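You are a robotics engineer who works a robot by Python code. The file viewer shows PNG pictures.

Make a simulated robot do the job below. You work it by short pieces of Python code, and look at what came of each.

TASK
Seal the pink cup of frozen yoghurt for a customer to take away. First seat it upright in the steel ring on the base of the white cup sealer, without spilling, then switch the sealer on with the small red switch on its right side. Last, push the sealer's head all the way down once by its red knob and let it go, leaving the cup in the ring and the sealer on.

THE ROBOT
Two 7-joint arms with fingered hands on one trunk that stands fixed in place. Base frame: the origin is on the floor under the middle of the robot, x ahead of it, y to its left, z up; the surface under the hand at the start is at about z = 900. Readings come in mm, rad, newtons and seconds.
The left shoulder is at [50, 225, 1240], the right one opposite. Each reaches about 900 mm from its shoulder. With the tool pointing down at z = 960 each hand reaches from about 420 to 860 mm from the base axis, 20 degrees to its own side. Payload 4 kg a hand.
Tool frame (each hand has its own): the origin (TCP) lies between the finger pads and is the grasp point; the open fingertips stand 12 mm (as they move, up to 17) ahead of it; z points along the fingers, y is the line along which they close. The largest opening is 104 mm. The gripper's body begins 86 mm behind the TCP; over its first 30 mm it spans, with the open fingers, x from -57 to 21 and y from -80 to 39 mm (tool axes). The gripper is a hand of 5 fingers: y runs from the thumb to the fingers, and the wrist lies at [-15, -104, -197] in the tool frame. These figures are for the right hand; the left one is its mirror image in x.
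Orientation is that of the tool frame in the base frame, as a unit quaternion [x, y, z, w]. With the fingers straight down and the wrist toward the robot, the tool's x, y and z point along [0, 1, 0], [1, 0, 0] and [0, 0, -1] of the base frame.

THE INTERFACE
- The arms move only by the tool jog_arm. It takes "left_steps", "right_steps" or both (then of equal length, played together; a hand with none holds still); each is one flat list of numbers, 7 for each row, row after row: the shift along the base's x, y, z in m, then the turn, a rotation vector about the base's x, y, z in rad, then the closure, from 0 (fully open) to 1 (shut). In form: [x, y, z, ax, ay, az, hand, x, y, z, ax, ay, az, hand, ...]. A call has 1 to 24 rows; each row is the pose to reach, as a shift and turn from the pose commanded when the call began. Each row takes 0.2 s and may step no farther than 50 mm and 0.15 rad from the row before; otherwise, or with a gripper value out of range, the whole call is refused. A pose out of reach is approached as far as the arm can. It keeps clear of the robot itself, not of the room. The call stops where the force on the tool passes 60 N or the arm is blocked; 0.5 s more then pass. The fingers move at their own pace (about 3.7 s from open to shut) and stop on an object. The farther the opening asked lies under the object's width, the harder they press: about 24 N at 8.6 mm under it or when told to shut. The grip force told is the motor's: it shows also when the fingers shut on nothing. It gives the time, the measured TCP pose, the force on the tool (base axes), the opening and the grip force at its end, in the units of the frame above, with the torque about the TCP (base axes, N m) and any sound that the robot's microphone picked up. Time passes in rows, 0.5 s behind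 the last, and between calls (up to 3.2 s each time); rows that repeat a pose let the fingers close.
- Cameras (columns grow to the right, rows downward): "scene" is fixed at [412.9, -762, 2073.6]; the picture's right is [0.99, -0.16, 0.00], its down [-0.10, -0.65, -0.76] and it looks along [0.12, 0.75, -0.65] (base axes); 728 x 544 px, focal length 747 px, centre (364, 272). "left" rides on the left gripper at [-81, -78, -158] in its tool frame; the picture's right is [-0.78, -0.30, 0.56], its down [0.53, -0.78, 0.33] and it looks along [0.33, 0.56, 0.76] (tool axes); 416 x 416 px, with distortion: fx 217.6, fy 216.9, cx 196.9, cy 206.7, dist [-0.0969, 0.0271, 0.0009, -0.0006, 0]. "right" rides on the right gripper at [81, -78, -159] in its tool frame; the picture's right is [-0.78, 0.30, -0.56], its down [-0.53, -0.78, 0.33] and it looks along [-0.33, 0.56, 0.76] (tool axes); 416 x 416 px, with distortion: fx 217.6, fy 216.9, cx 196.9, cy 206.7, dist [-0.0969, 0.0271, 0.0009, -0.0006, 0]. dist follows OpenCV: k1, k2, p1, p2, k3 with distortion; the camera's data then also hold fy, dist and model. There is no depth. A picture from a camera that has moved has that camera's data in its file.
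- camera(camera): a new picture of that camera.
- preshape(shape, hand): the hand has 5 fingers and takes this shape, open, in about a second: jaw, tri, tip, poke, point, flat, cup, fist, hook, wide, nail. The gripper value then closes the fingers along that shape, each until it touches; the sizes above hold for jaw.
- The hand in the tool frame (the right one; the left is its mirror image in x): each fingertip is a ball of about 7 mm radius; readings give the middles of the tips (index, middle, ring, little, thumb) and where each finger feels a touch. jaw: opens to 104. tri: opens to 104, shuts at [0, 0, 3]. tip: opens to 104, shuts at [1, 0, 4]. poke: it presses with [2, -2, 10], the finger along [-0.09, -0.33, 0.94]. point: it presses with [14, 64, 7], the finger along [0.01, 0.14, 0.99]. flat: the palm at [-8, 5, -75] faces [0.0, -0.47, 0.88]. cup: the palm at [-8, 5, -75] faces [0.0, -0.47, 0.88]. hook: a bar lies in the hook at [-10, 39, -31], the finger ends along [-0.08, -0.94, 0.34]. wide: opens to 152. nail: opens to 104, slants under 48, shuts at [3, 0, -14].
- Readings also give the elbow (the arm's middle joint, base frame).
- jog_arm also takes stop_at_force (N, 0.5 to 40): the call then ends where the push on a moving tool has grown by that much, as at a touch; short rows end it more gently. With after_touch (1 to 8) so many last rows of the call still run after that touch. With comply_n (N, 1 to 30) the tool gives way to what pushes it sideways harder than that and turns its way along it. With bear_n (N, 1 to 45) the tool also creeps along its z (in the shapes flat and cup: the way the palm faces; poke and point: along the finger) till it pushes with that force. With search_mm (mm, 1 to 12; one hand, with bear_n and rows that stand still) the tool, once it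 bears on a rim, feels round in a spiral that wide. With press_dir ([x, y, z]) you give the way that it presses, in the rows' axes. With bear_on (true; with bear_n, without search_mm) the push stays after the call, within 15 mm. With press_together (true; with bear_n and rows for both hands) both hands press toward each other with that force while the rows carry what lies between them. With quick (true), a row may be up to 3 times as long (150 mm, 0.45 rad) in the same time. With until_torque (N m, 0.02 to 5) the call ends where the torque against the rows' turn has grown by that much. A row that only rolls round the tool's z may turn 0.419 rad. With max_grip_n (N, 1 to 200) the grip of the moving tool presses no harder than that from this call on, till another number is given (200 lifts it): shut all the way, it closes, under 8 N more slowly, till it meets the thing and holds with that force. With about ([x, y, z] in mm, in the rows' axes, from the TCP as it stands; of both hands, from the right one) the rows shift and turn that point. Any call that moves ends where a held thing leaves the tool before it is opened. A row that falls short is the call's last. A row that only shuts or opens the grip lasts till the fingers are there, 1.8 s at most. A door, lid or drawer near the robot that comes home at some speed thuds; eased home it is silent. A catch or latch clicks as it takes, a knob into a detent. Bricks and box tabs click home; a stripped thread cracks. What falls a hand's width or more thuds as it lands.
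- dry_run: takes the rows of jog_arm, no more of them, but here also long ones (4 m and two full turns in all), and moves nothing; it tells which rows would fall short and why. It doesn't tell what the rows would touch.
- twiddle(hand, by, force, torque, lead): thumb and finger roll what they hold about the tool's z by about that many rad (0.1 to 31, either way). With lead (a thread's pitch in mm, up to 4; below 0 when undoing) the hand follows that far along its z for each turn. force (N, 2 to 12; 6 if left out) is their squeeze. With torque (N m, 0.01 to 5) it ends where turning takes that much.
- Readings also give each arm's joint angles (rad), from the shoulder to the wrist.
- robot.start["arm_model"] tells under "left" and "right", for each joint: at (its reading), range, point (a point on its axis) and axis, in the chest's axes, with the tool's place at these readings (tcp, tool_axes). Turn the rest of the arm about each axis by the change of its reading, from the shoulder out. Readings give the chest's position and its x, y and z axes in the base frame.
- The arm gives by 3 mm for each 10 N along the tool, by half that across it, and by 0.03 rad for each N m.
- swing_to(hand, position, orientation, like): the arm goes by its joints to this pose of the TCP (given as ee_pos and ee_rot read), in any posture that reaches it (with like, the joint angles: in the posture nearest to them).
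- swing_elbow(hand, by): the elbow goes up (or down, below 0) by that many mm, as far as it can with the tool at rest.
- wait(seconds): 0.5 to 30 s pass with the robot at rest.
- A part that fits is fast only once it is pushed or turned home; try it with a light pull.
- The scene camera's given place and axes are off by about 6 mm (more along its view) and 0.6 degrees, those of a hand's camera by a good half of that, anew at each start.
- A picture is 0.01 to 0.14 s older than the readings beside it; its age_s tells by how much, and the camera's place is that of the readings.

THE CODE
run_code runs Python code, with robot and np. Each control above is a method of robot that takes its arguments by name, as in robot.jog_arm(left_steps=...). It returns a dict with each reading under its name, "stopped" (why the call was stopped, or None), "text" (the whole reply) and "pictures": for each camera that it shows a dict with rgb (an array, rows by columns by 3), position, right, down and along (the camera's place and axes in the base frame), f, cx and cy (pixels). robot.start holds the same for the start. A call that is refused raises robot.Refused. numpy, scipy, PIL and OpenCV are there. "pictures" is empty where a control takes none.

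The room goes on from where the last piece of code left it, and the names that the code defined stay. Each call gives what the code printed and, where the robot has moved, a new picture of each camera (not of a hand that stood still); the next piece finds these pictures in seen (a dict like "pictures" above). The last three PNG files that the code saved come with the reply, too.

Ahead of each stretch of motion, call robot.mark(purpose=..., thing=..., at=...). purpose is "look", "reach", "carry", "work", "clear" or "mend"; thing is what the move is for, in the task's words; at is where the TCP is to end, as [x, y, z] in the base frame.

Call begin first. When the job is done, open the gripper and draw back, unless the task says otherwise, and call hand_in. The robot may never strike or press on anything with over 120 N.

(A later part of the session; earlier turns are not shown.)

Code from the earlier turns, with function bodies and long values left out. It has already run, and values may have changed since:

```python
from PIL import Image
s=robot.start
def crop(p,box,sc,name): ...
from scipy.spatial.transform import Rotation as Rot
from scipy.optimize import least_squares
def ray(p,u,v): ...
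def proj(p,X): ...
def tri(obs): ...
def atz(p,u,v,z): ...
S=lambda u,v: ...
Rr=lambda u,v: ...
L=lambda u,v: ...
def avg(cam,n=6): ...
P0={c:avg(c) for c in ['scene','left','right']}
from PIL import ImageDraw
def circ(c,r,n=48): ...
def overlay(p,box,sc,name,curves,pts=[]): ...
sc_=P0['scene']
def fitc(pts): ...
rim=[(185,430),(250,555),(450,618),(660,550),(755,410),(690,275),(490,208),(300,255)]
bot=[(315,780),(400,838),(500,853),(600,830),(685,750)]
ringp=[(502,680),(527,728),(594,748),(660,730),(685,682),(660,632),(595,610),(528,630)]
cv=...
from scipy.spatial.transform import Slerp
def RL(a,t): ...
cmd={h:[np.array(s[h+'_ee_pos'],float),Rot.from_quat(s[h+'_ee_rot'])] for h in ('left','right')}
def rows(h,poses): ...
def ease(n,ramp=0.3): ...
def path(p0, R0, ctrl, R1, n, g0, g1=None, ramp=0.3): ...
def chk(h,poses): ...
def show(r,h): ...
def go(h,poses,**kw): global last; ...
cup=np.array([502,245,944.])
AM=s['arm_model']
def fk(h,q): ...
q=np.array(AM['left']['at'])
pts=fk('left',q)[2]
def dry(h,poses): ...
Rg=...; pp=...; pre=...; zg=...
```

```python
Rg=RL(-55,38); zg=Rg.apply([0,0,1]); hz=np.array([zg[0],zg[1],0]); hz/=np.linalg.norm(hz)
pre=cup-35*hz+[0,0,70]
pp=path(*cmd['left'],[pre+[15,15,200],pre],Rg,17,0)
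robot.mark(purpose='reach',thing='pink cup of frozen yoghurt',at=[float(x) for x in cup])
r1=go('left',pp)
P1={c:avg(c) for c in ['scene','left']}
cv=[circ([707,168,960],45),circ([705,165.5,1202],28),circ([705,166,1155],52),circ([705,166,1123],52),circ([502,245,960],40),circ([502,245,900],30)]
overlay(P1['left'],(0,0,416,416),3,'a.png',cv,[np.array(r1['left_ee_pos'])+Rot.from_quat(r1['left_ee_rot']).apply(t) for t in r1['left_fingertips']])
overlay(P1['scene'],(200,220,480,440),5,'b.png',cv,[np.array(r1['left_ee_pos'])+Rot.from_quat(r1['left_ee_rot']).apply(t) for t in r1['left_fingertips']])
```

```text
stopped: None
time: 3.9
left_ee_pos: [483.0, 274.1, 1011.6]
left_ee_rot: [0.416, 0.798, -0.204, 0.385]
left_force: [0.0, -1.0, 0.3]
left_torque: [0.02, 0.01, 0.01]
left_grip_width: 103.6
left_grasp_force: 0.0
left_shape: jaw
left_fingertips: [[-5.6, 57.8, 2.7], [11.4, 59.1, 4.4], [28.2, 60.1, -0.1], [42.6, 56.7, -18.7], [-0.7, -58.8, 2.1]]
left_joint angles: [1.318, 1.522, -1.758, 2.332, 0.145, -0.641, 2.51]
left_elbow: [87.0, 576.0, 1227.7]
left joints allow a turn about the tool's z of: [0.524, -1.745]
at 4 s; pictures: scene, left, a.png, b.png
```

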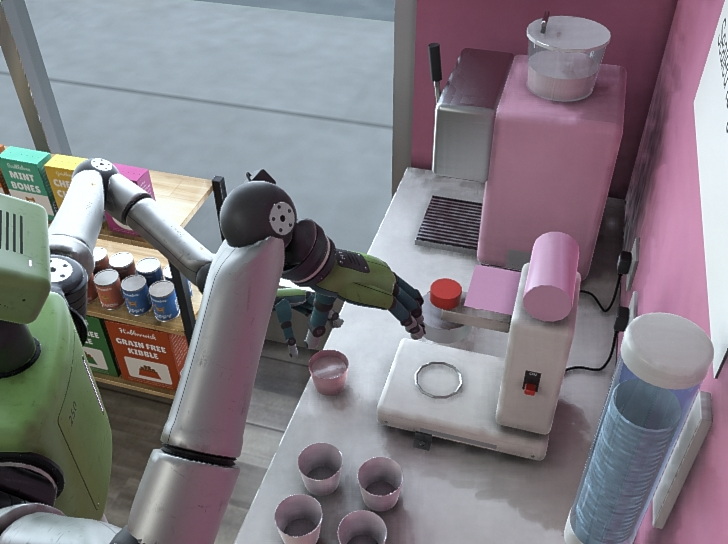

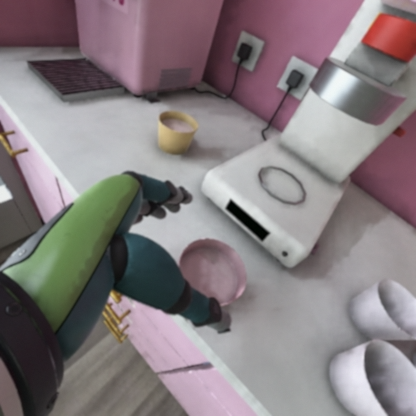

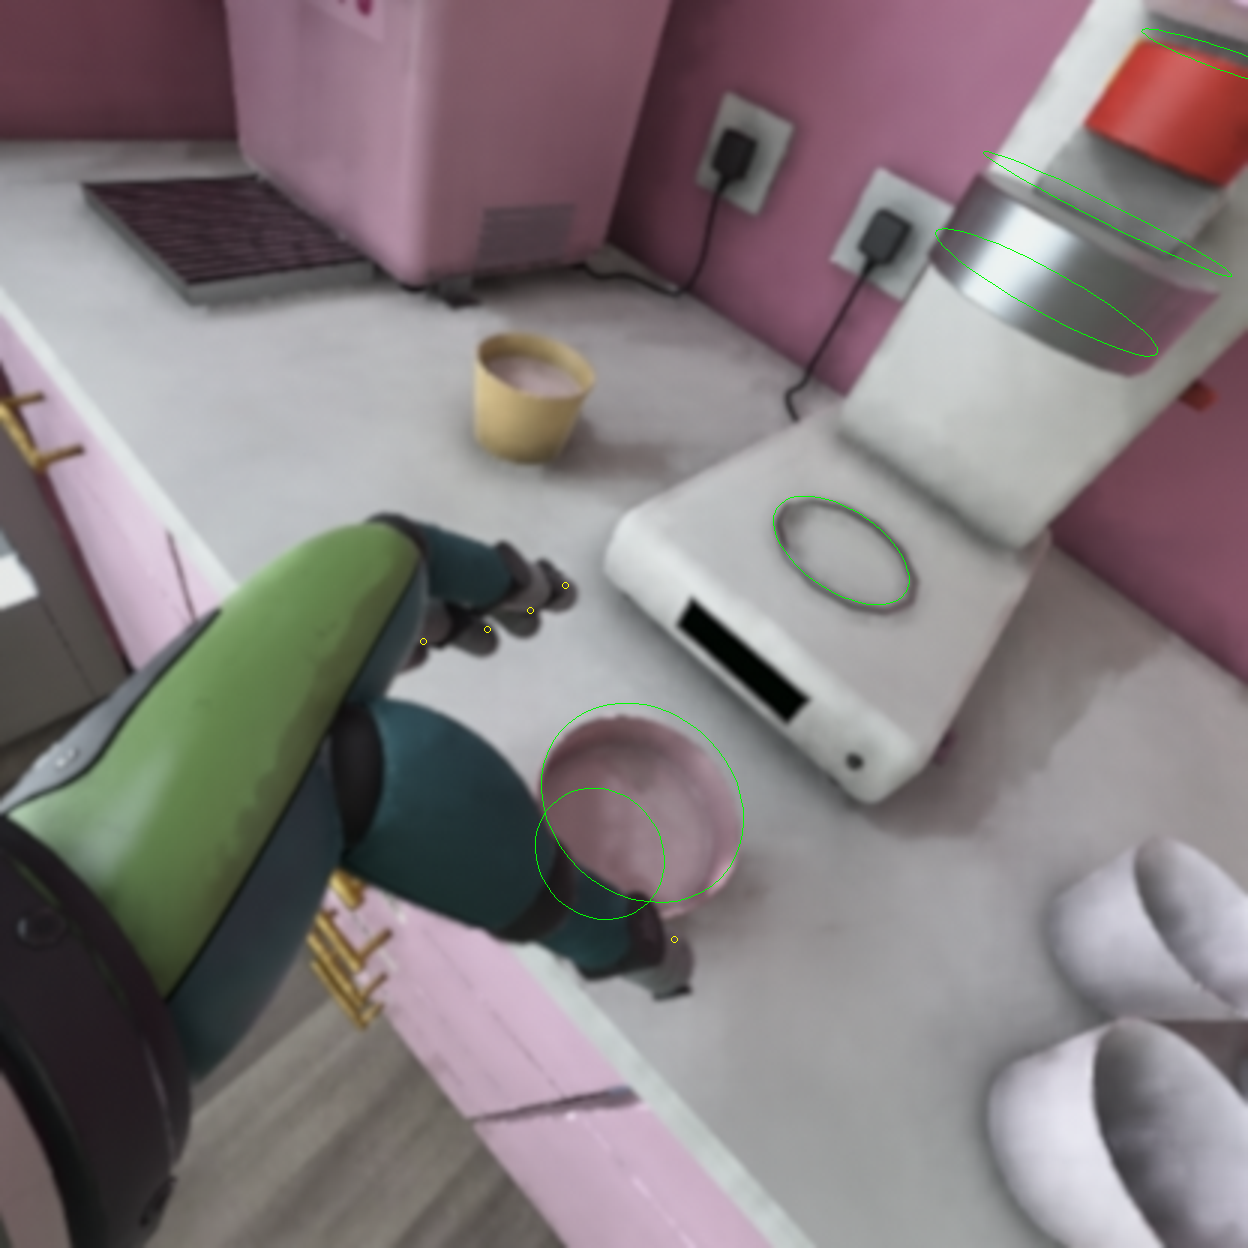

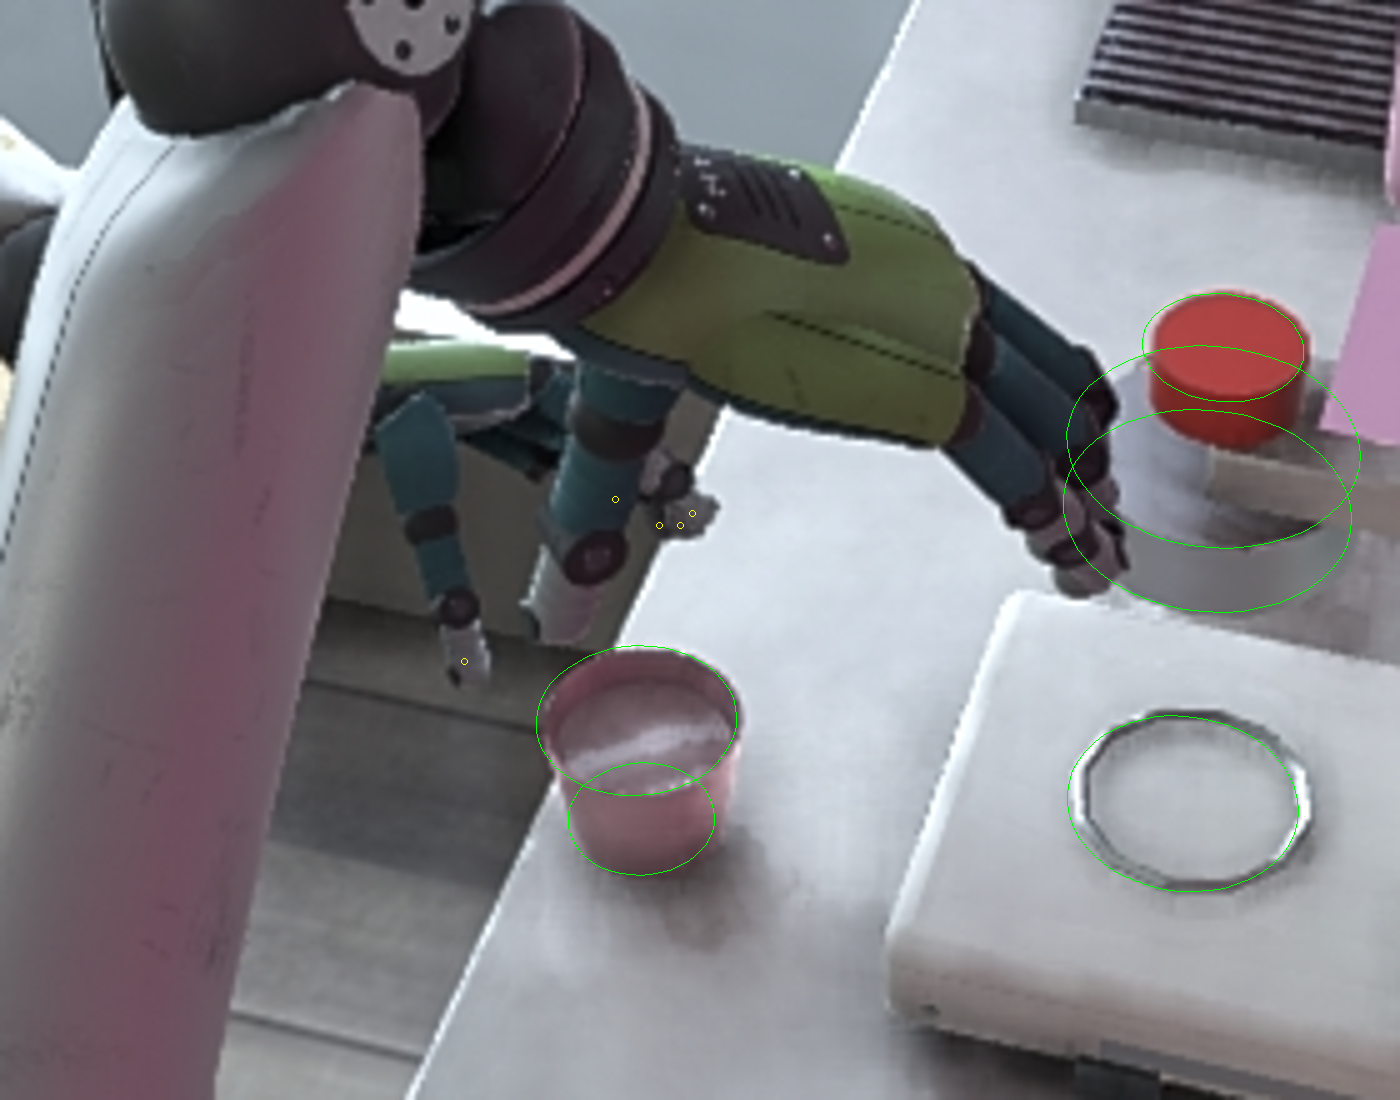

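```python
def tips(r,h): return [np.array(r[h+'_ee_pos'])+Rot.from_quat(r[h+'_ee_rot']).apply(t) for t in r[h+'_fingertips']]
rr=robot.camera(camera='left'); print(rr['text']); print(P1['left']['position'],r1['pictures'].get('left',{}).get('position'))
overlay(P1['left'],(130,160,320,350),7,'a.png',[],tips(r1,'left'))
overlay(P0['right'],(150,165,270,335),8,'b.png',[],tips(s,'right'))
overlay(P0['scene'],(230,80,350,150),10,'c.png',[],tips(s,'left'))
```

```text
taken
[ 375.8  290.7 1174.4] None
at 4 s; pictures: a.png, b.png, c.png
```

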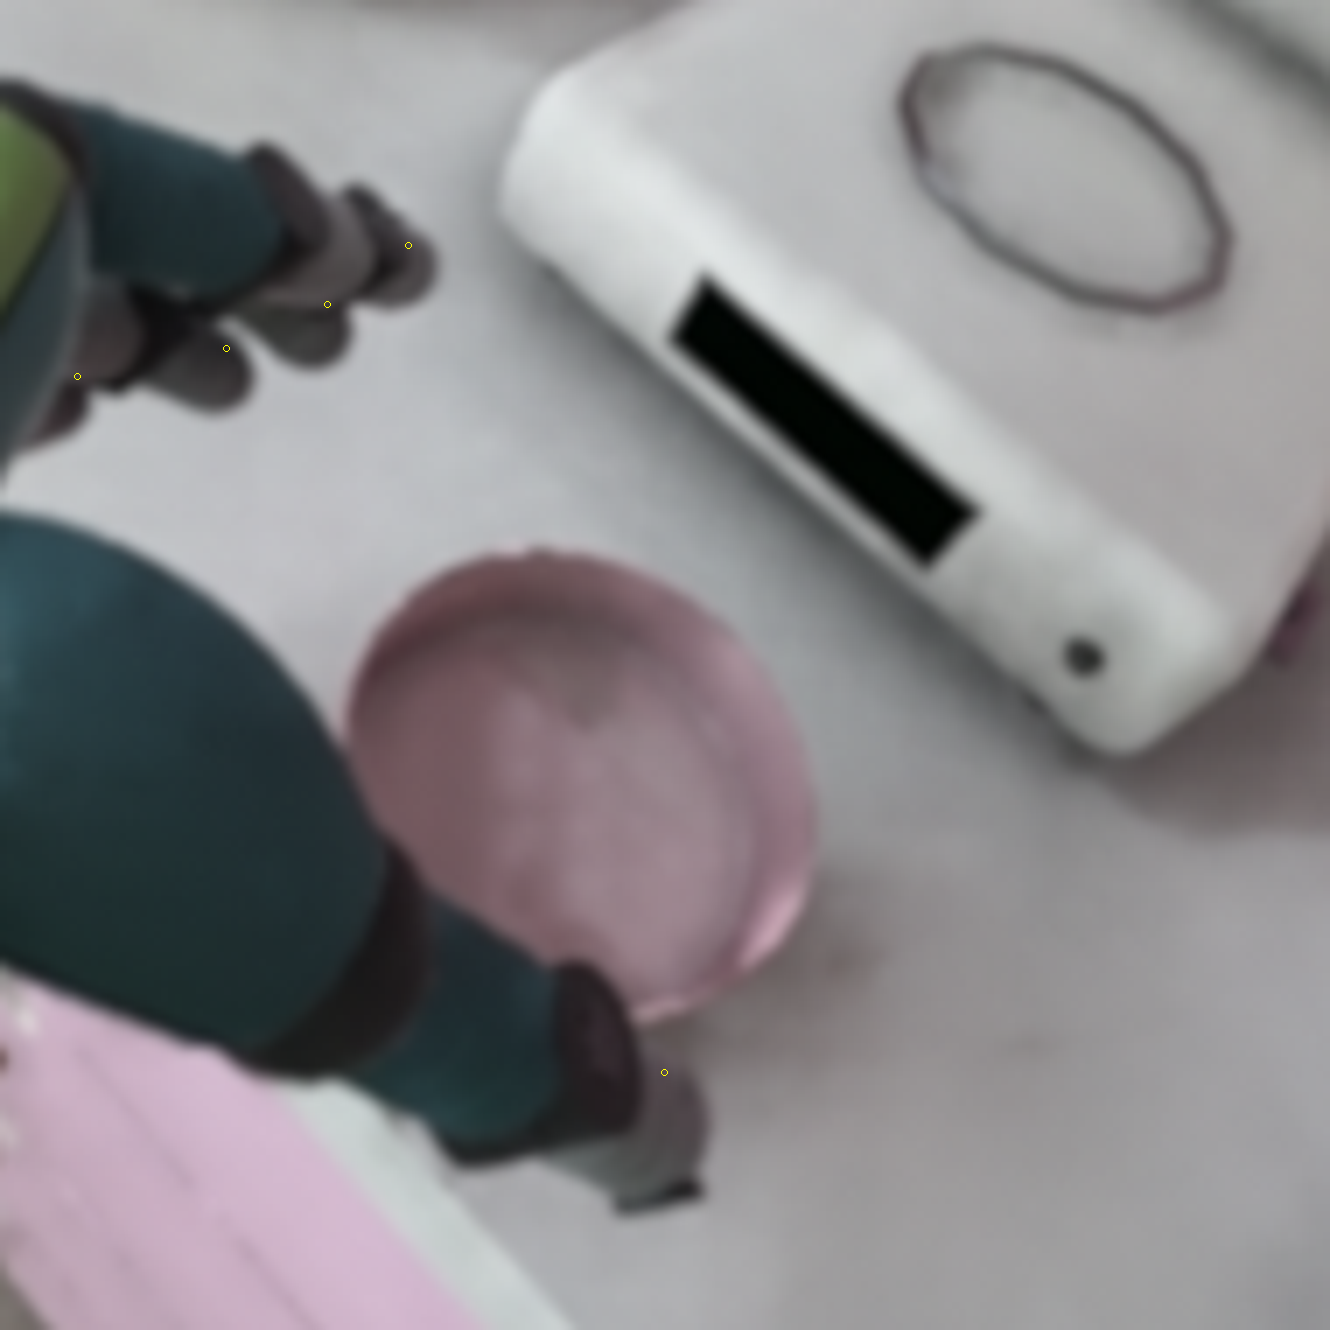

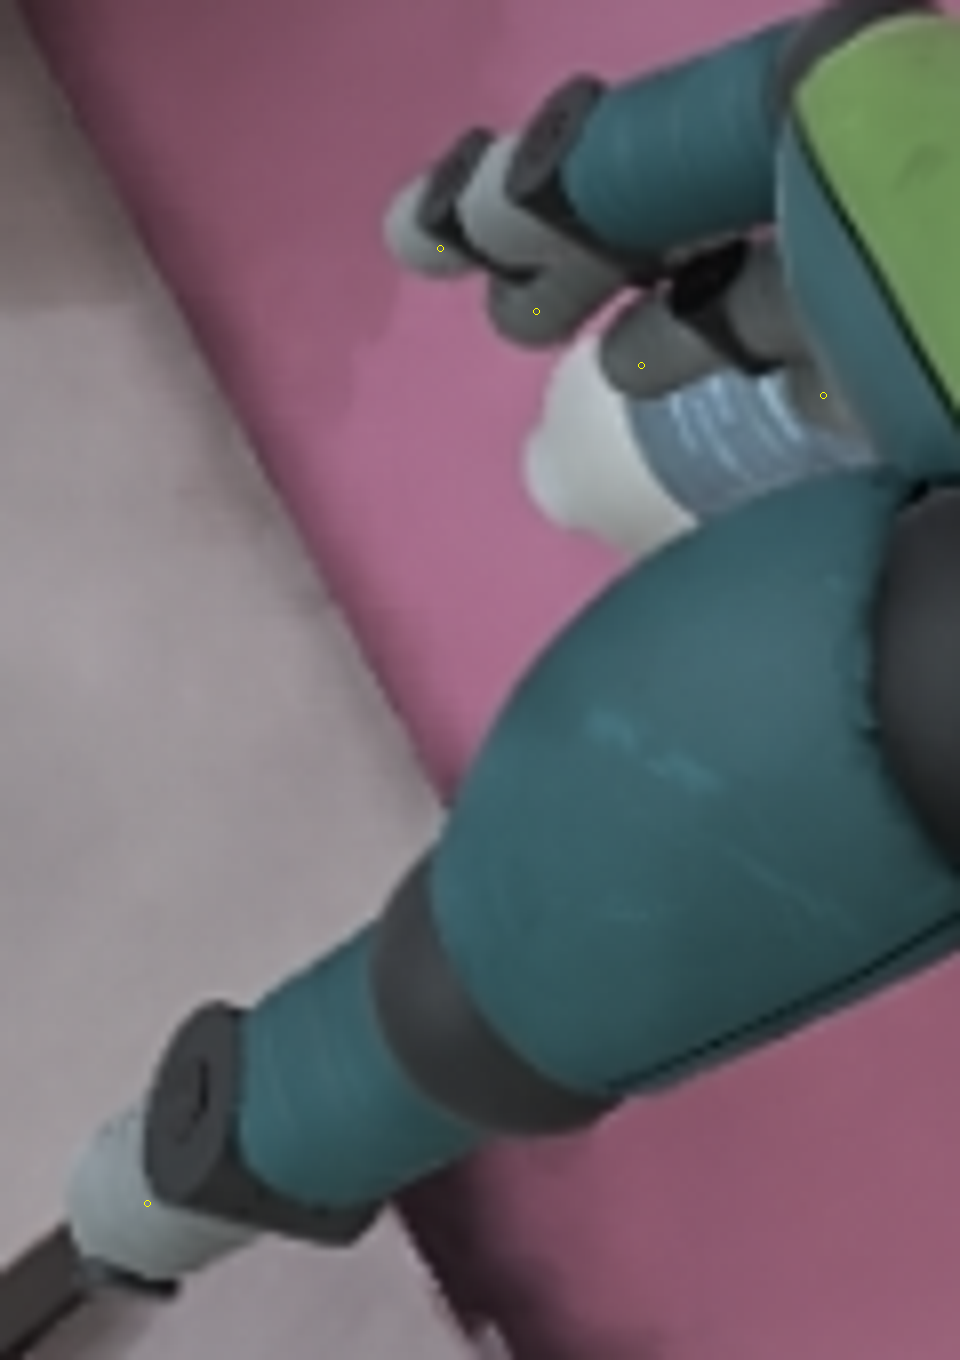

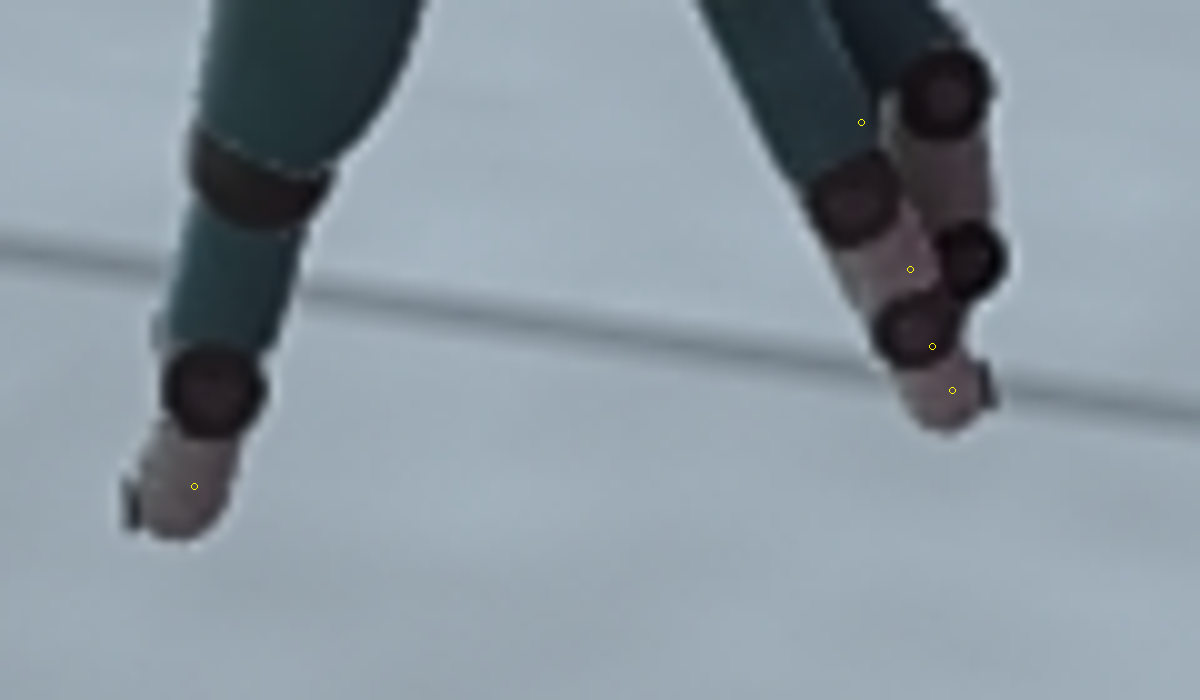

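```python
def corr(p,c):
    A=np.c_[p['right'],p['down'],p['along']]; q=dict(p); q['position']=p['position']+A@c[:3]
    A2=A@Rot.from_rotvec(c[3:]/1000).as_matrix(); q['right'],q['down'],q['along']=A2.T; return q
def px(box,sc,l): return [(box[0]+u/sc,box[1]+v/sc) for u,v in l]
V={'s':('scene',P0['scene']),'l0':('left',P0['left']),'r0':('right',P0['right']),'l1':('left',P1['left'])}
known=[] # view, X, uv, sigma
tl=tips(r1,'left'); tr=tips(s,'right'); tl0=tips(s,'left')
for i,uv,sg in zip((0,1,2,4),px((130,160),7,[(393,264),(310,326),(214,371),(642,1122)]),(.8,.8,.8,2)): known.append(('l1',tl[i],uv,sg))
for i,uv,sg in zip((0,1,2,4),px((150,165),8,[(436,227),(537,299),(646,351),(143,1198)]),(.8,.8,.8,2)): known.append(('r0',tr[i],uv,sg))
for i,uv in zip((4,0),px((230,80),10,[(181,494),(944,394)])): known.append(('s',tl0[i],uv,1))
for i,uv in zip((4,0),px((200,220),5,[(470,663),(700,513)])): known.append(('s',tl[i],uv,1))
known.append(('s',tr[4],(200+558/5,220+610/5),1.5))
s_=lambda u,v:('s',S(u,v)[1:]); r_=lambda u,v:('r0',Rr(u,v)[1:]); l_=lambda u,v:('l0',L(u,v)[1:])
PT={'knob':[s_(624,316),r_(338,462),l_(403,561)],
 'f1':[s_(697,384),r_(533,548),l_(516,452)],'f2':[s_(742,220),r_(406,295),l_(283,483)],'f3':[s_(886,419),r_(741,531),l_(519,313)],
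 'bolt':[s_(528,934),r_(388,1074),l_(697,778)],
 'ycup':[r_(35,437),l_(174,803),('l1',(535/3,366/3))],
 'p1':[('s',(505+335/16,355+243/16)),('r0',(112+390/22,128+240/22))],
 'p2':[('s',(505+583/16,355+292/16)),('r0',(112+570/22,128+212/22))],
 'p3':[('s',(505+277/16,355+548/16)),('r0',(112+275/22,128+462/22))],
 'tray':[s_(500,120),('l1',(190/3,287/3))],
 'vent':[s_(871,157),r_(150,119),('l1',(484/3,207/3))],
 'vent2':[r_(383,148),('l1',(575/3,204/3))],
}
CI={'ring':([707,168,958,45],[s_(*a) for a in ringp]+[r_(*a) for a in [(203,810),(230,870),(320,901),(392,878),(412,825),(375,766),(295,738),(228,757)]]+[l_(*a) for a in [(424,745),(447,797),(490,806),(545,785),(567,738),(545,693)]]+[('l1',a) for a in px((130,160),7,[(905,100),(925,58),(990,48),(1060,65),(1130,107),(1190,165),(1225,235),(1212,285),(1155,307),(1075,293),(990,245),(925,175)])]),
 'rim':([502,245,960,40],[('s',a) for a in px((295,335),14,rim)]+[l_(*a) for a in [(433,1090),(505,1023),(576,1095),(505,1159)]]+[('l1',a) for a in px((130,160),7,[(346,725),(375,638),(450,570),(540,548),(640,568),(735,630),(795,720),(818,820),(800,915),(740,980),(655,1019)])]),
}
def BA(verbose=True):
    global CC,XP,XC
    cams=['scene','left','right']; pn=list(PT); cn=list(CI)
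    x0=np.r_[np.zeros(18),np.concatenate([tri([(V[v][1],*uv) for v,uv in PT[n]])[0] for n in pn]),np.concatenate([CI[n][0] for n in cn])]
    def un(x): return {c:x[6*i:6*i+6] for i,c in enumerate(cams)},{n:x[18+3*i:21+3*i] for i,n in enumerate(pn)},{n:x[18+3*len(pn)+4*i:22+3*len(pn)+4*i] for i,n in enumerate(cn)}
    def f(x):
        C,X,K=un(x); W={v:corr(p,C[c]) for v,(c,p) in V.items()}; r=[]
        r+=list(C['scene']/[4,4,7,6,6,6])+list(C['left']/[2.2,2.2,3.5,4,4,4])+list(C['right']/[2.2,2.2,3.5,4,4,4])
        for v,Xk,uv,sg in known: r+=list((proj(W[v],Xk)[0]-uv)/sg)
        for n in pn:
            for v,uv in PT[n]: r+=list((proj(W[v],X[n])[0]-uv)/0.7)
        for n in cn:
            k=K[n]
            for v,uv in CI[n][1]:
                q=atz(W[v],*uv,k[2])-k[:3]; q2=k[:3]+q/np.linalg.norm(q)*k[3]; tg=np.array([-q[1],q[0],0])*.01
                a,b=proj(W[v],[q2,q2+tg]); t=(b-a)/np.linalg.norm(b-a); e=a-uv; r.append((e[0]*t[1]-e[1]*t[0])/0.8)
        return np.array(r)
    o=least_squares(f,x0,loss='soft_l1',f_scale=1.5); CC,XP,XC=un(o.x)
    sd=un(np.sqrt(np.diag(np.linalg.inv(o.jac.T@o.jac))))
    if verbose:
        print('rms',np.sqrt(np.mean(o.fun**2)),'max',abs(o.fun).max())
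        for D,E in zip((CC,XP,XC),sd):
            for k in D: print(k,D[k].round(1),E[k].round(1))
BA()
W=corr(P0['scene'],CC['scene'])
for z in (895,900,905):print(z,fitc([atz(W,295+u/14,335+v/14,z) for u,v in bot]))
```

```text
rms 0.4151754777832815 max 2.0176242715978048
scene [-0.8  1.8 -0.2  0.4 -0.2 12.1] [2.6 2.5 3.5 1.9 2.1 2.6]
left [ 2.3 -3.3  2.6 -0.6 -1.4  0. ] [0.7 0.8 1.5 2.4 2.  2.7]
right [ 0.1  1.8  2.2 -0.5  0.6 -0.5] [0.8 0.8 1.6 2.6 2.4 2.2]
knob [ 705.1  163.6 1200.6] [1.8 1.7 2.4]
f1 [ 718.6   98.3 1217.7] [1.7 1.3 2.2]
f2 [ 766.3  195.7 1218.8] [2.  1.8 2.4]
f3 [ 789.    63.8 1218.4] [1.9 1.3 2.2]
bolt [652.4  64.8 903.3] [1.9 1.8 3.6]
ycup [770.8 387.3 957.9] [3.1 1.9 2.6]
p1 [ 812.9   23.6 1123.9] [2.4 2.3 3.5]
p2 [ 835.9   12.1 1124.2] [2.5 2.3 3.5]
p3 [ 812.5   22.4 1076.1] [2.5 2.4 3.8]
tray [771.2 656.  915.6] [3.3 4.3 3.6]
vent [956.  509.  977.3] [3.1 2.7 2.6]
vent2 [1064.6  459.6  974.2] [6.2 3.3 3.4]
ring [706.4 165.2 961.4  44.9] [1.4 0.8 1.2 0.4]
rim [501.2 244.1 959.6  39.7] [1.1 0.7 1.5 0.4]
895 (array([502.501, 246.345]), np.float64(30.300014169123006))
900 (array([502.117, 242.058]), np.float64(30.171340053930674))
905 (array([501.732, 237.77 ]), np.float64(30.04266593873979))
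at 4 s; pictures: none, as the robot has not moved
```

```python
gp=np.array([500.4,244.0,945.0])
pp=path(*cmd['left'],[gp],Rg,6,0,0.04)
print(chk('left',pp))
r=go('left',pp)
if not r['stopped'] and np.linalg.norm(r['left_force'])<4:
    r2=go('left',[(gp,Rg,0.5),(gp,Rg,0.5)],max_grip_n=8)
    P2={c:avg(c,4) for c in ['scene','left']}
    cv=[circ(XC['ring'][:3],45),circ(XC['rim'][:3],39.7),circ([501.2,244.1,899],30)]
    overlay(corr(P2['left'],CC['left']),(100,130,340,370),5,'a.png',cv,tips(r2,'left'))
    overlay(corr(P2['scene'],CC['scene']),(270,310,390,420),9,'b.png',cv,tips(r2,'left'))
```

```text
(np.float64(18.31918198051646), 1.2412670766236366e-16)
stopped: None
time: 5.6
left_ee_pos: [500.9, 243.0, 943.1]
left_ee_rot: [0.416, 0.797, -0.202, 0.389]
left_force: [0.2, 0.6, -0.4]
left_torque: [0.02, -0.02, -0.03]
left_grip_width: 94.1
left_grasp_force: 0.0
left_shape: jaw
left_fingertips: [[-5.6, 57.1, 3.4], [10.7, 57.9, 4.1], [26.5, 58.1, -0.3], [42.9, 56.0, -17.7], [-0.3, -58.1, 1.8]]
left_joint angles: [1.257, 1.318, -1.892, 2.208, -0.178, -0.723, 2.798]
left_elbow: [145.8, 557.5, 1200.3]
left joints allow a turn about the tool's z of: [0.524, -1.571]
stopped: None
time: 7.0
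left_ee_pos: [500.9, 243.0, 942.7]
left_ee_rot: [0.417, 0.797, -0.202, 0.389]
left_force: [0.6, 0.8, -0.5]
left_mean force: [0.11, -0.26, -0.04]
left_torque: [-0.04, 0.03, -0.02]
left_grip_width: 65.8
left_grasp_force: 7.8
left_shape: jaw
left_fingertips: [[-6.2, 41.9, 4.0], [10.5, 42.2, 3.8], [27.2, 37.8, 0.4], [42.8, 39.2, -13.3], [-0.5, -38.3, 3.0]]
left_touch: [[-7.4, 37.6, 2.8], [11.0, 36.6, 2.9], [25.3, 32.9, 2.0], -, [-1.1, -33.0, 3.6]]
left_joint angles: [1.257, 1.318, -1.894, 2.208, -0.176, -0.721, 2.796]
left_elbow: [145.8, 557.5, 1200.3]
left joints allow a turn about the tool's z of: [0.524, -1.571]
at 7 s; pictures: scene, left, a.png, b.png
```

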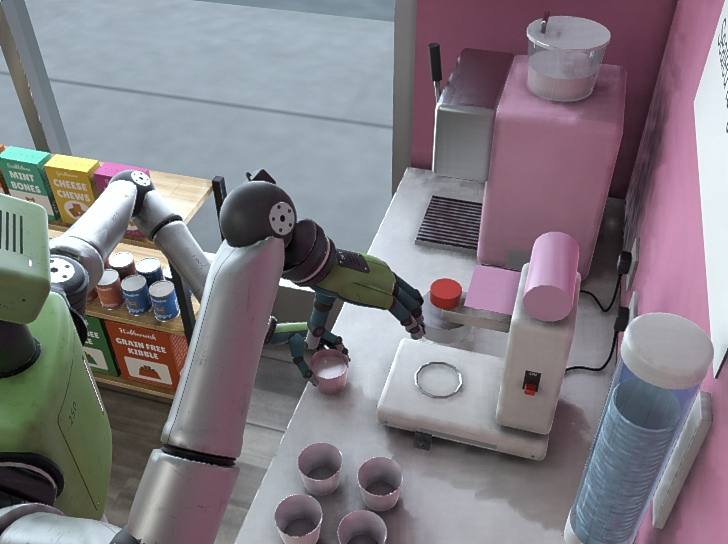

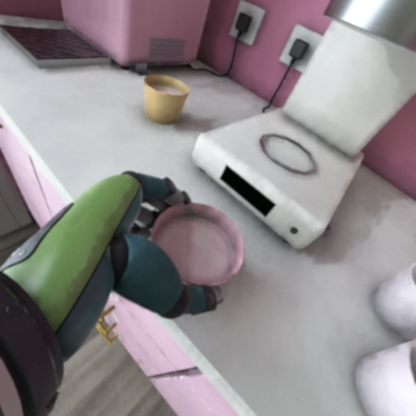

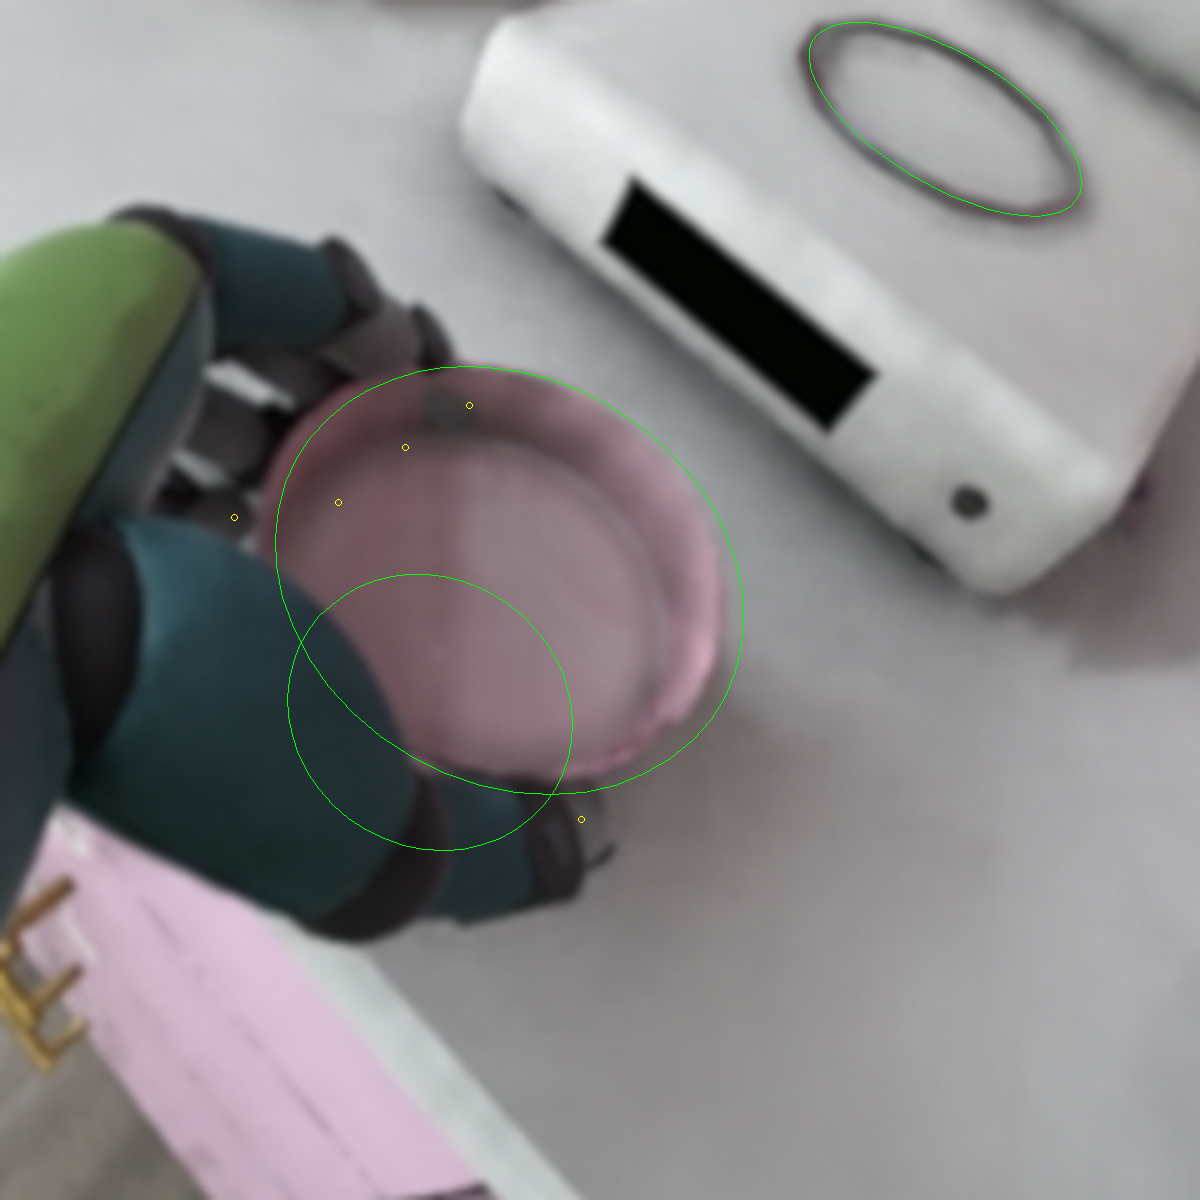

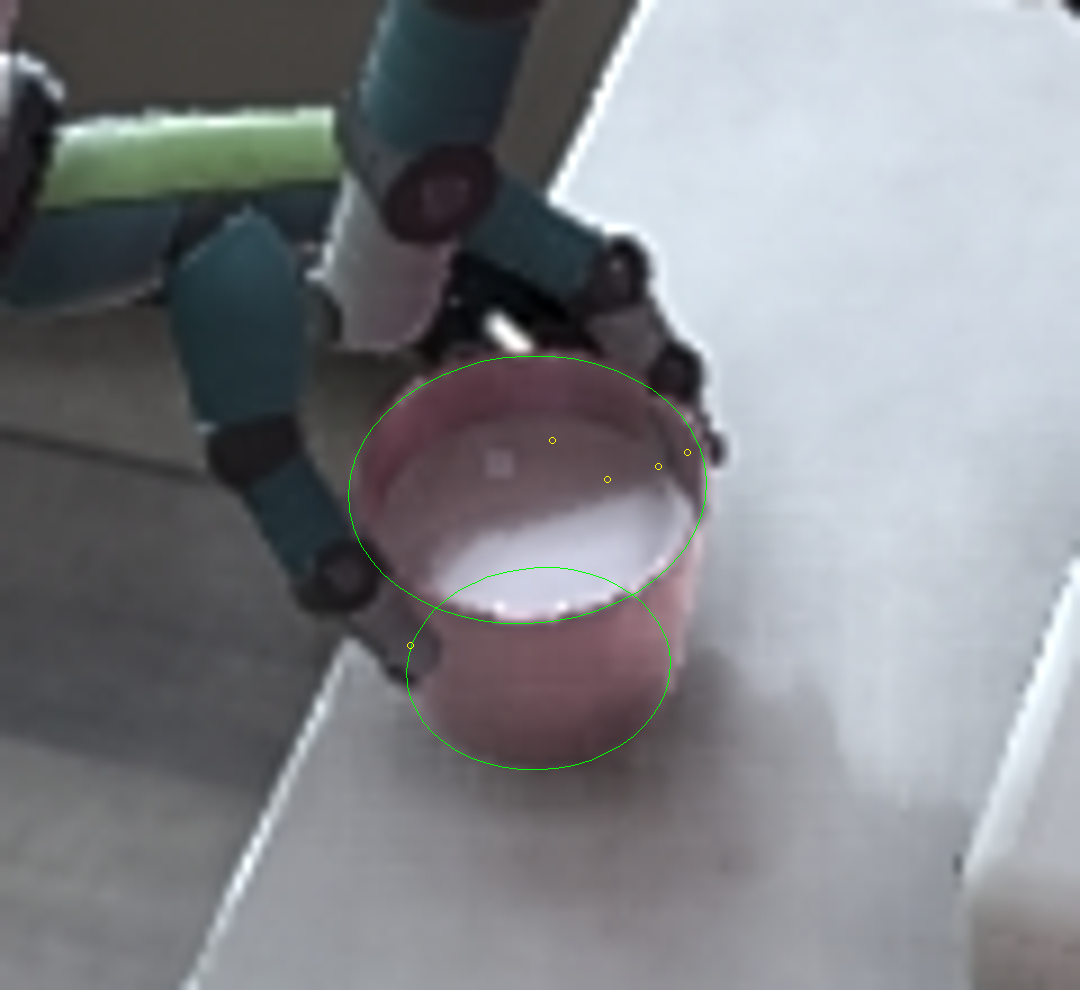

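```python
ringc=XC['ring'][:3].copy()
over=np.array([ringc[0]-1,ringc[1]-2,1024.])
pp=path(*cmd['left'],[gp+[0,0,85],gp+[20,-8,88],over],Rg,16,0.5)
print(chk('left',pp)); print(np.array([p for p,_,_ in pp]).round())
t=robot.dry_run(left_steps=rows('left',pp+[(over-[0,0,25],Rg,.5)]))['text']; print(t)
if t.startswith('every'):
    robot.mark(purpose='carry',thing='pink cup of frozen yoghurt',at=[float(over[0]),float(over[1]),1002.])
    r3=go('left',pp)
    P3={c:avg(c,4) for c in ['scene','left','right']}
    tp=np.array(r3['left_ee_pos'])
    cv=[circ(XC['ring'][:3],45),circ(tp+[0,3,17],39.7),circ(tp+[0,3,-43],30)]
    overlay(corr(P3['left'],CC['left']),(100,130,340,370),5,'a.png',cv,tips(r3,'left'))
    overlay(corr(P3['scene'],CC['scene']),(370,290,500,420),9,'b.png',cv,tips(r3,'left'))
    overlay(corr(P3['right'],CC['right']),(0,80,120,200),9,'c.png',cv,tips(r3,'left'))
```

```text
(np.float64(24.58367009272602), 0.0)
[[ 500.  244.  948.]
 [ 501.  244.  955.]
 [ 501.  244.  968.]
 [ 504.  243.  986.]
 [ 513.  239. 1006.]
 [ 532.  231. 1019.]
 [ 554.  223. 1025.]
 [ 577.  214. 1027.]
 [ 600.  205. 1027.]
 [ 623.  196. 1027.]
 [ 646.  187. 1027.]
 [ 667.  178. 1026.]
 [ 684.  172. 1025.]
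 [ 696.  167. 1024.]
 [ 703.  164. 1024.]
 [ 705.  163. 1024.]]
every row is in reach
left fingertips at the last pose, as now bent (base frame): [[744.0, 181.0, 1000.0], [738.0, 190.0, 986.0], [727.0, 198.0, 976.0], [716.0, 215.0, 971.0], [676.0, 139.0, 996.0]]
stopped: None
time: 10.7
left_ee_pos: [705.3, 162.3, 1022.1]
left_ee_rot: [0.416, 0.797, -0.202, 0.388]
left_force: [0.3, 0.2, -2.3]
left_torque: [0.04, 0.02, -0.01]
left_grip_width: 64.6
left_grasp_force: 7.8
left_shape: jaw
left_fingertips: [[-6.2, 41.9, 4.0], [10.5, 42.2, 3.8], [27.5, 37.1, -0.3], [42.8, 39.2, -13.3], [-1.0, -39.1, 3.1]]
left_touch: [[-7.0, 36.9, 3.1], [10.7, 35.2, 3.4], [24.6, 31.7, 2.6], -, [-1.5, -32.9, 2.6]]
left_joint angles: [1.532, 0.812, -1.831, 1.667, 0.424, -0.654, 2.491]
left_elbow: [303.1, 466.7, 1223.5]
left joints allow a turn about the tool's z of: [6.283, -2.443]
at 11 s; pictures: scene, left, a.png, b.png, c.png
```

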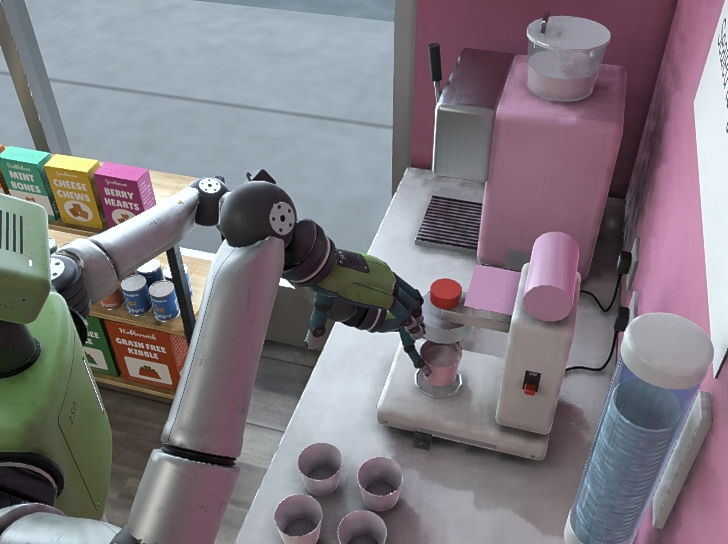

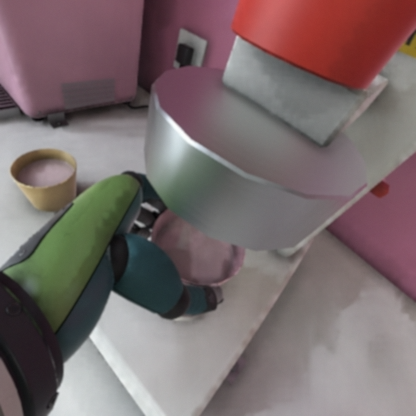

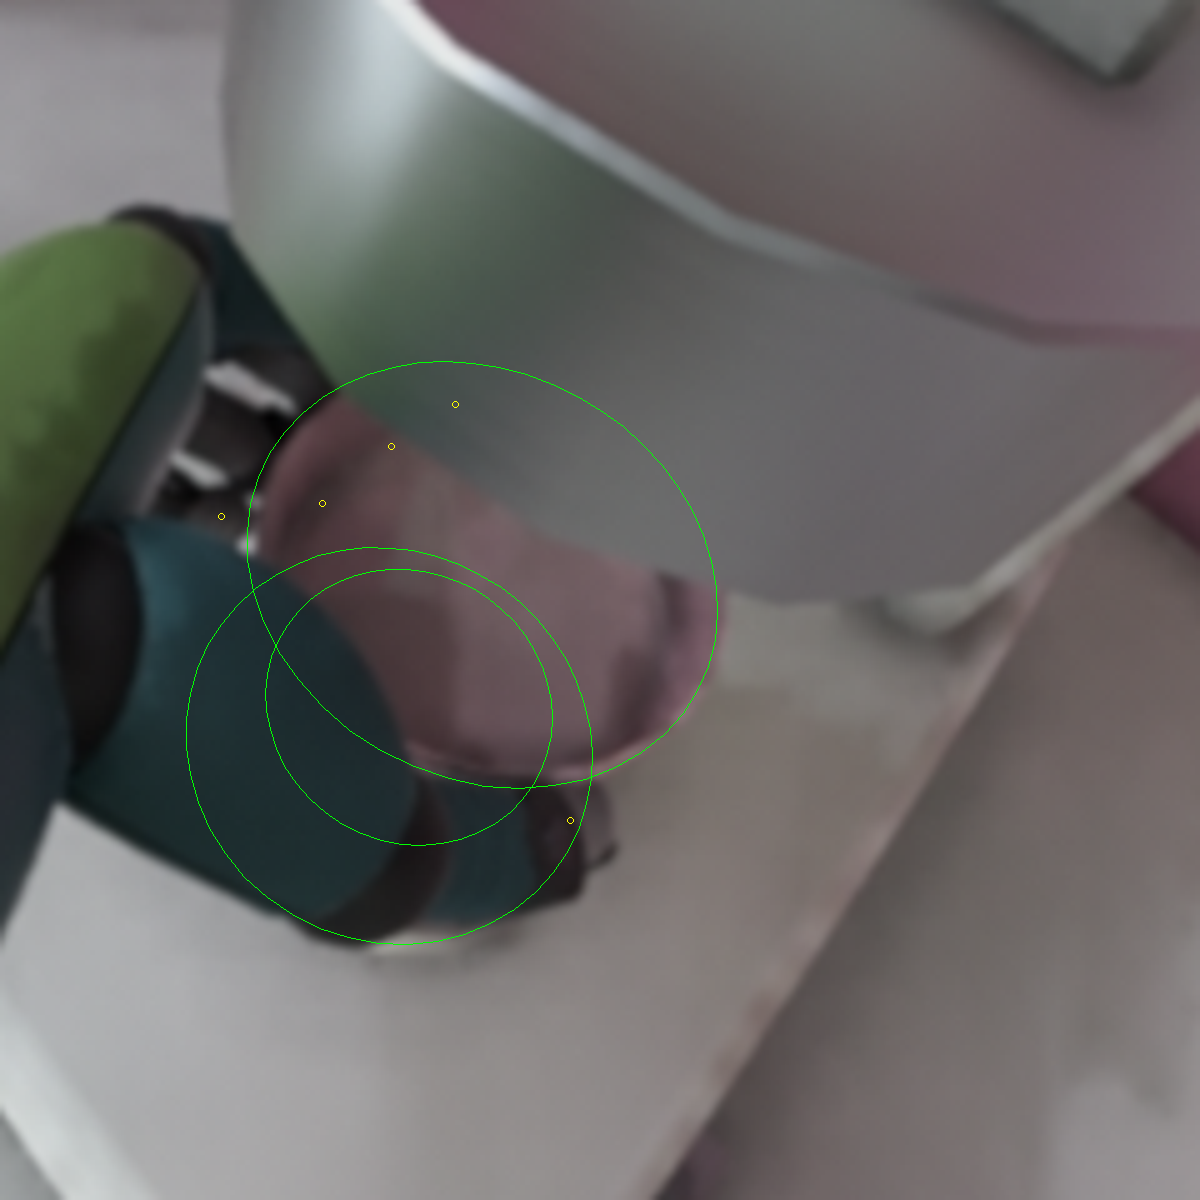

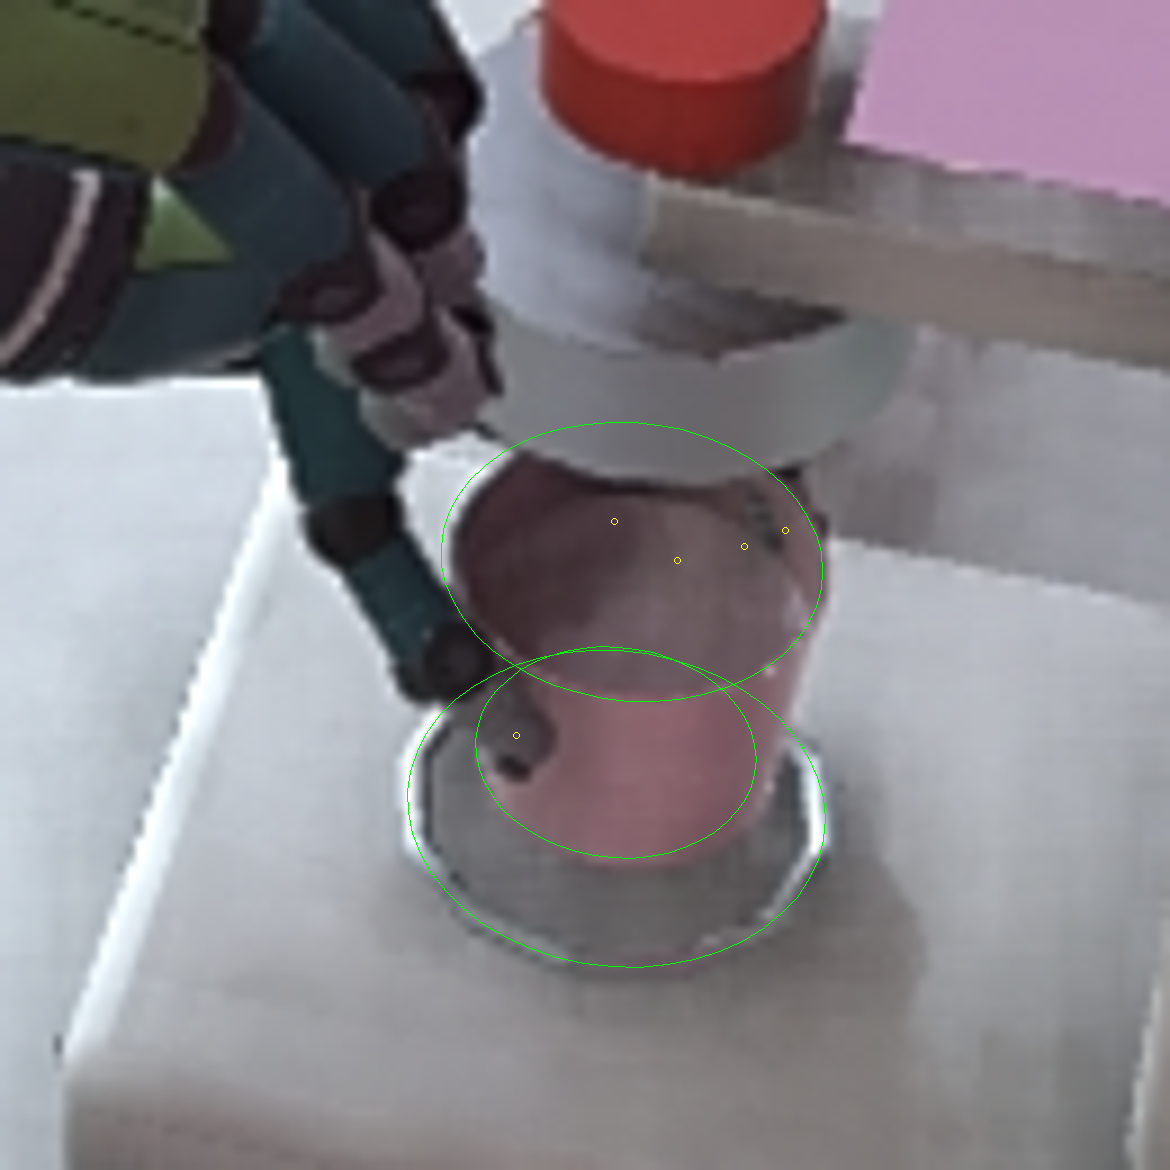

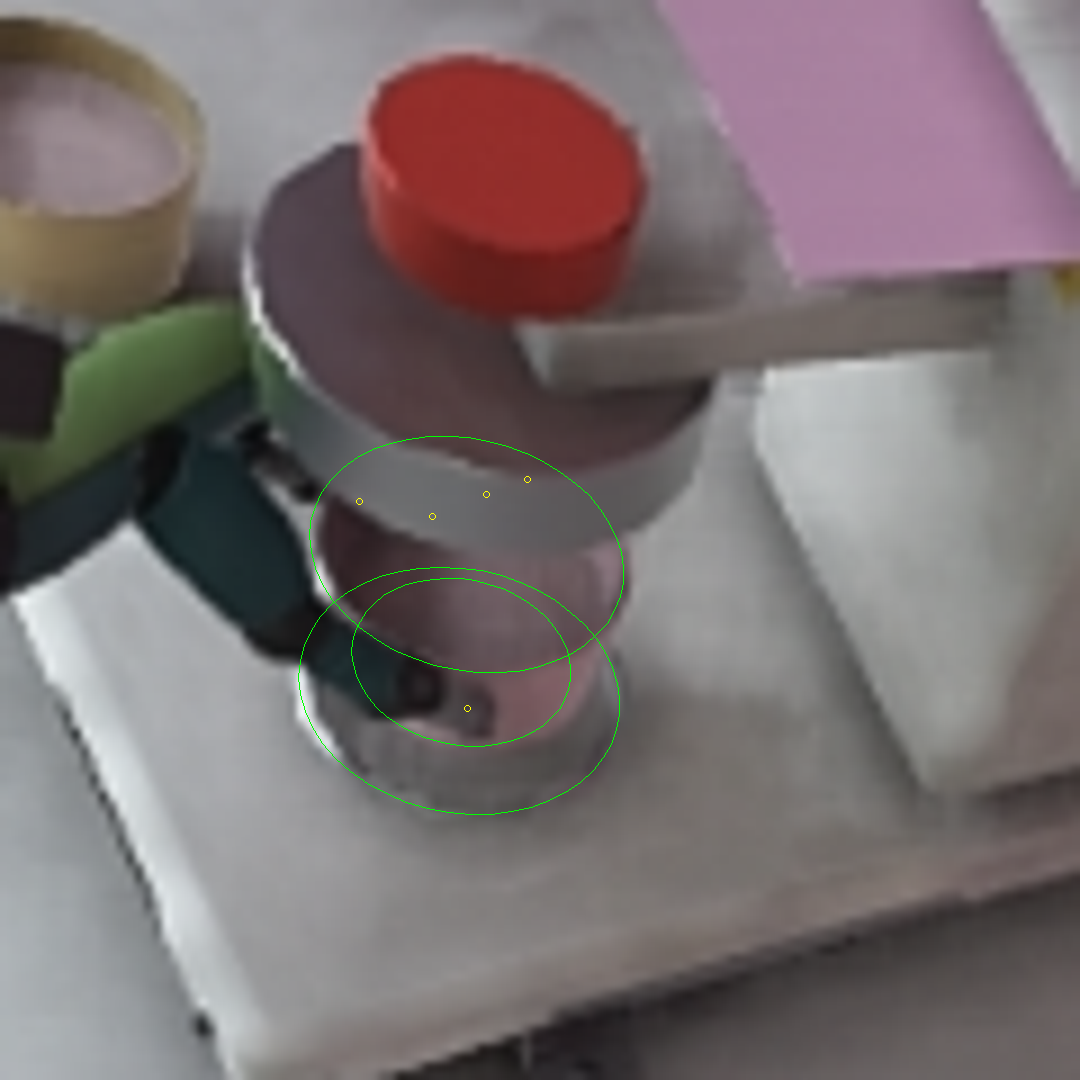

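```python
p0=cmd['left'][0].copy()
dz=[4,9,14,18,20.5,22.5,24,25.5,27,28.5,30,31.5]
pp=[(p0+[-1.5*min(1,d/14),-0.3*min(1,d/14),-d],Rg,0.5) for d in dz]
r4=go('left',pp,stop_at_force=3)
P4={c:avg(c,4) for c in ['scene','left','right']}
tp=np.array(r4['left_ee_pos'])
cv=[circ(XC['ring'][:3],45),circ([ringc[0],ringc[1],tp[2]+17],39.7),circ([ringc[0],ringc[1],tp[2]-43],30)]
overlay(corr(P4['scene'],CC['scene']),(370,290,500,420),9,'b.png',cv,tips(r4,'left'))
overlay(corr(P4['right'],CC['right']),(0,80,120,200),9,'c.png',cv,tips(r4,'left'))
```

```text
stopped: stopped in row 8 (left hand): the force on the tool changed by as much as was asked; the commanded pose now lies on the row's line, as far along as the tool got
time: 12.7
left_ee_pos: [703.9, 161.2, 1003.2]
left_ee_rot: [0.417, 0.797, -0.201, 0.388]
left_force: [0.2, -0.3, 0.8]
left_torque: [0.03, -0.03, -0.02]
left_grip_width: 67.1
left_grasp_force: 7.9
left_shape: jaw
left_fingertips: [[-6.2, 41.9, 4.0], [10.5, 42.2, 3.8], [27.2, 37.4, 0.0], [42.8, 39.2, -13.3], [-1.0, -39.1, 3.1]]
left_touch: [[-5.5, 36.5, 4.7], [9.7, 36.0, 2.3], [24.4, 32.0, 2.1], -, [-0.6, -33.6, 3.3]]
left_joint angles: [1.477, 0.806, -1.808, 1.649, 0.368, -0.648, 2.512]
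left_elbow: [304.1, 463.6, 1208.2]
left joints allow a turn about the tool's z of: [6.283, -2.443]
stopped in row 8 (left hand): the force on the tool changed by as much as was asked; the commanded pose now lies on the row's line, as far along as the tool got
at 13 s; pictures: scene, left, b.png, c.png
```

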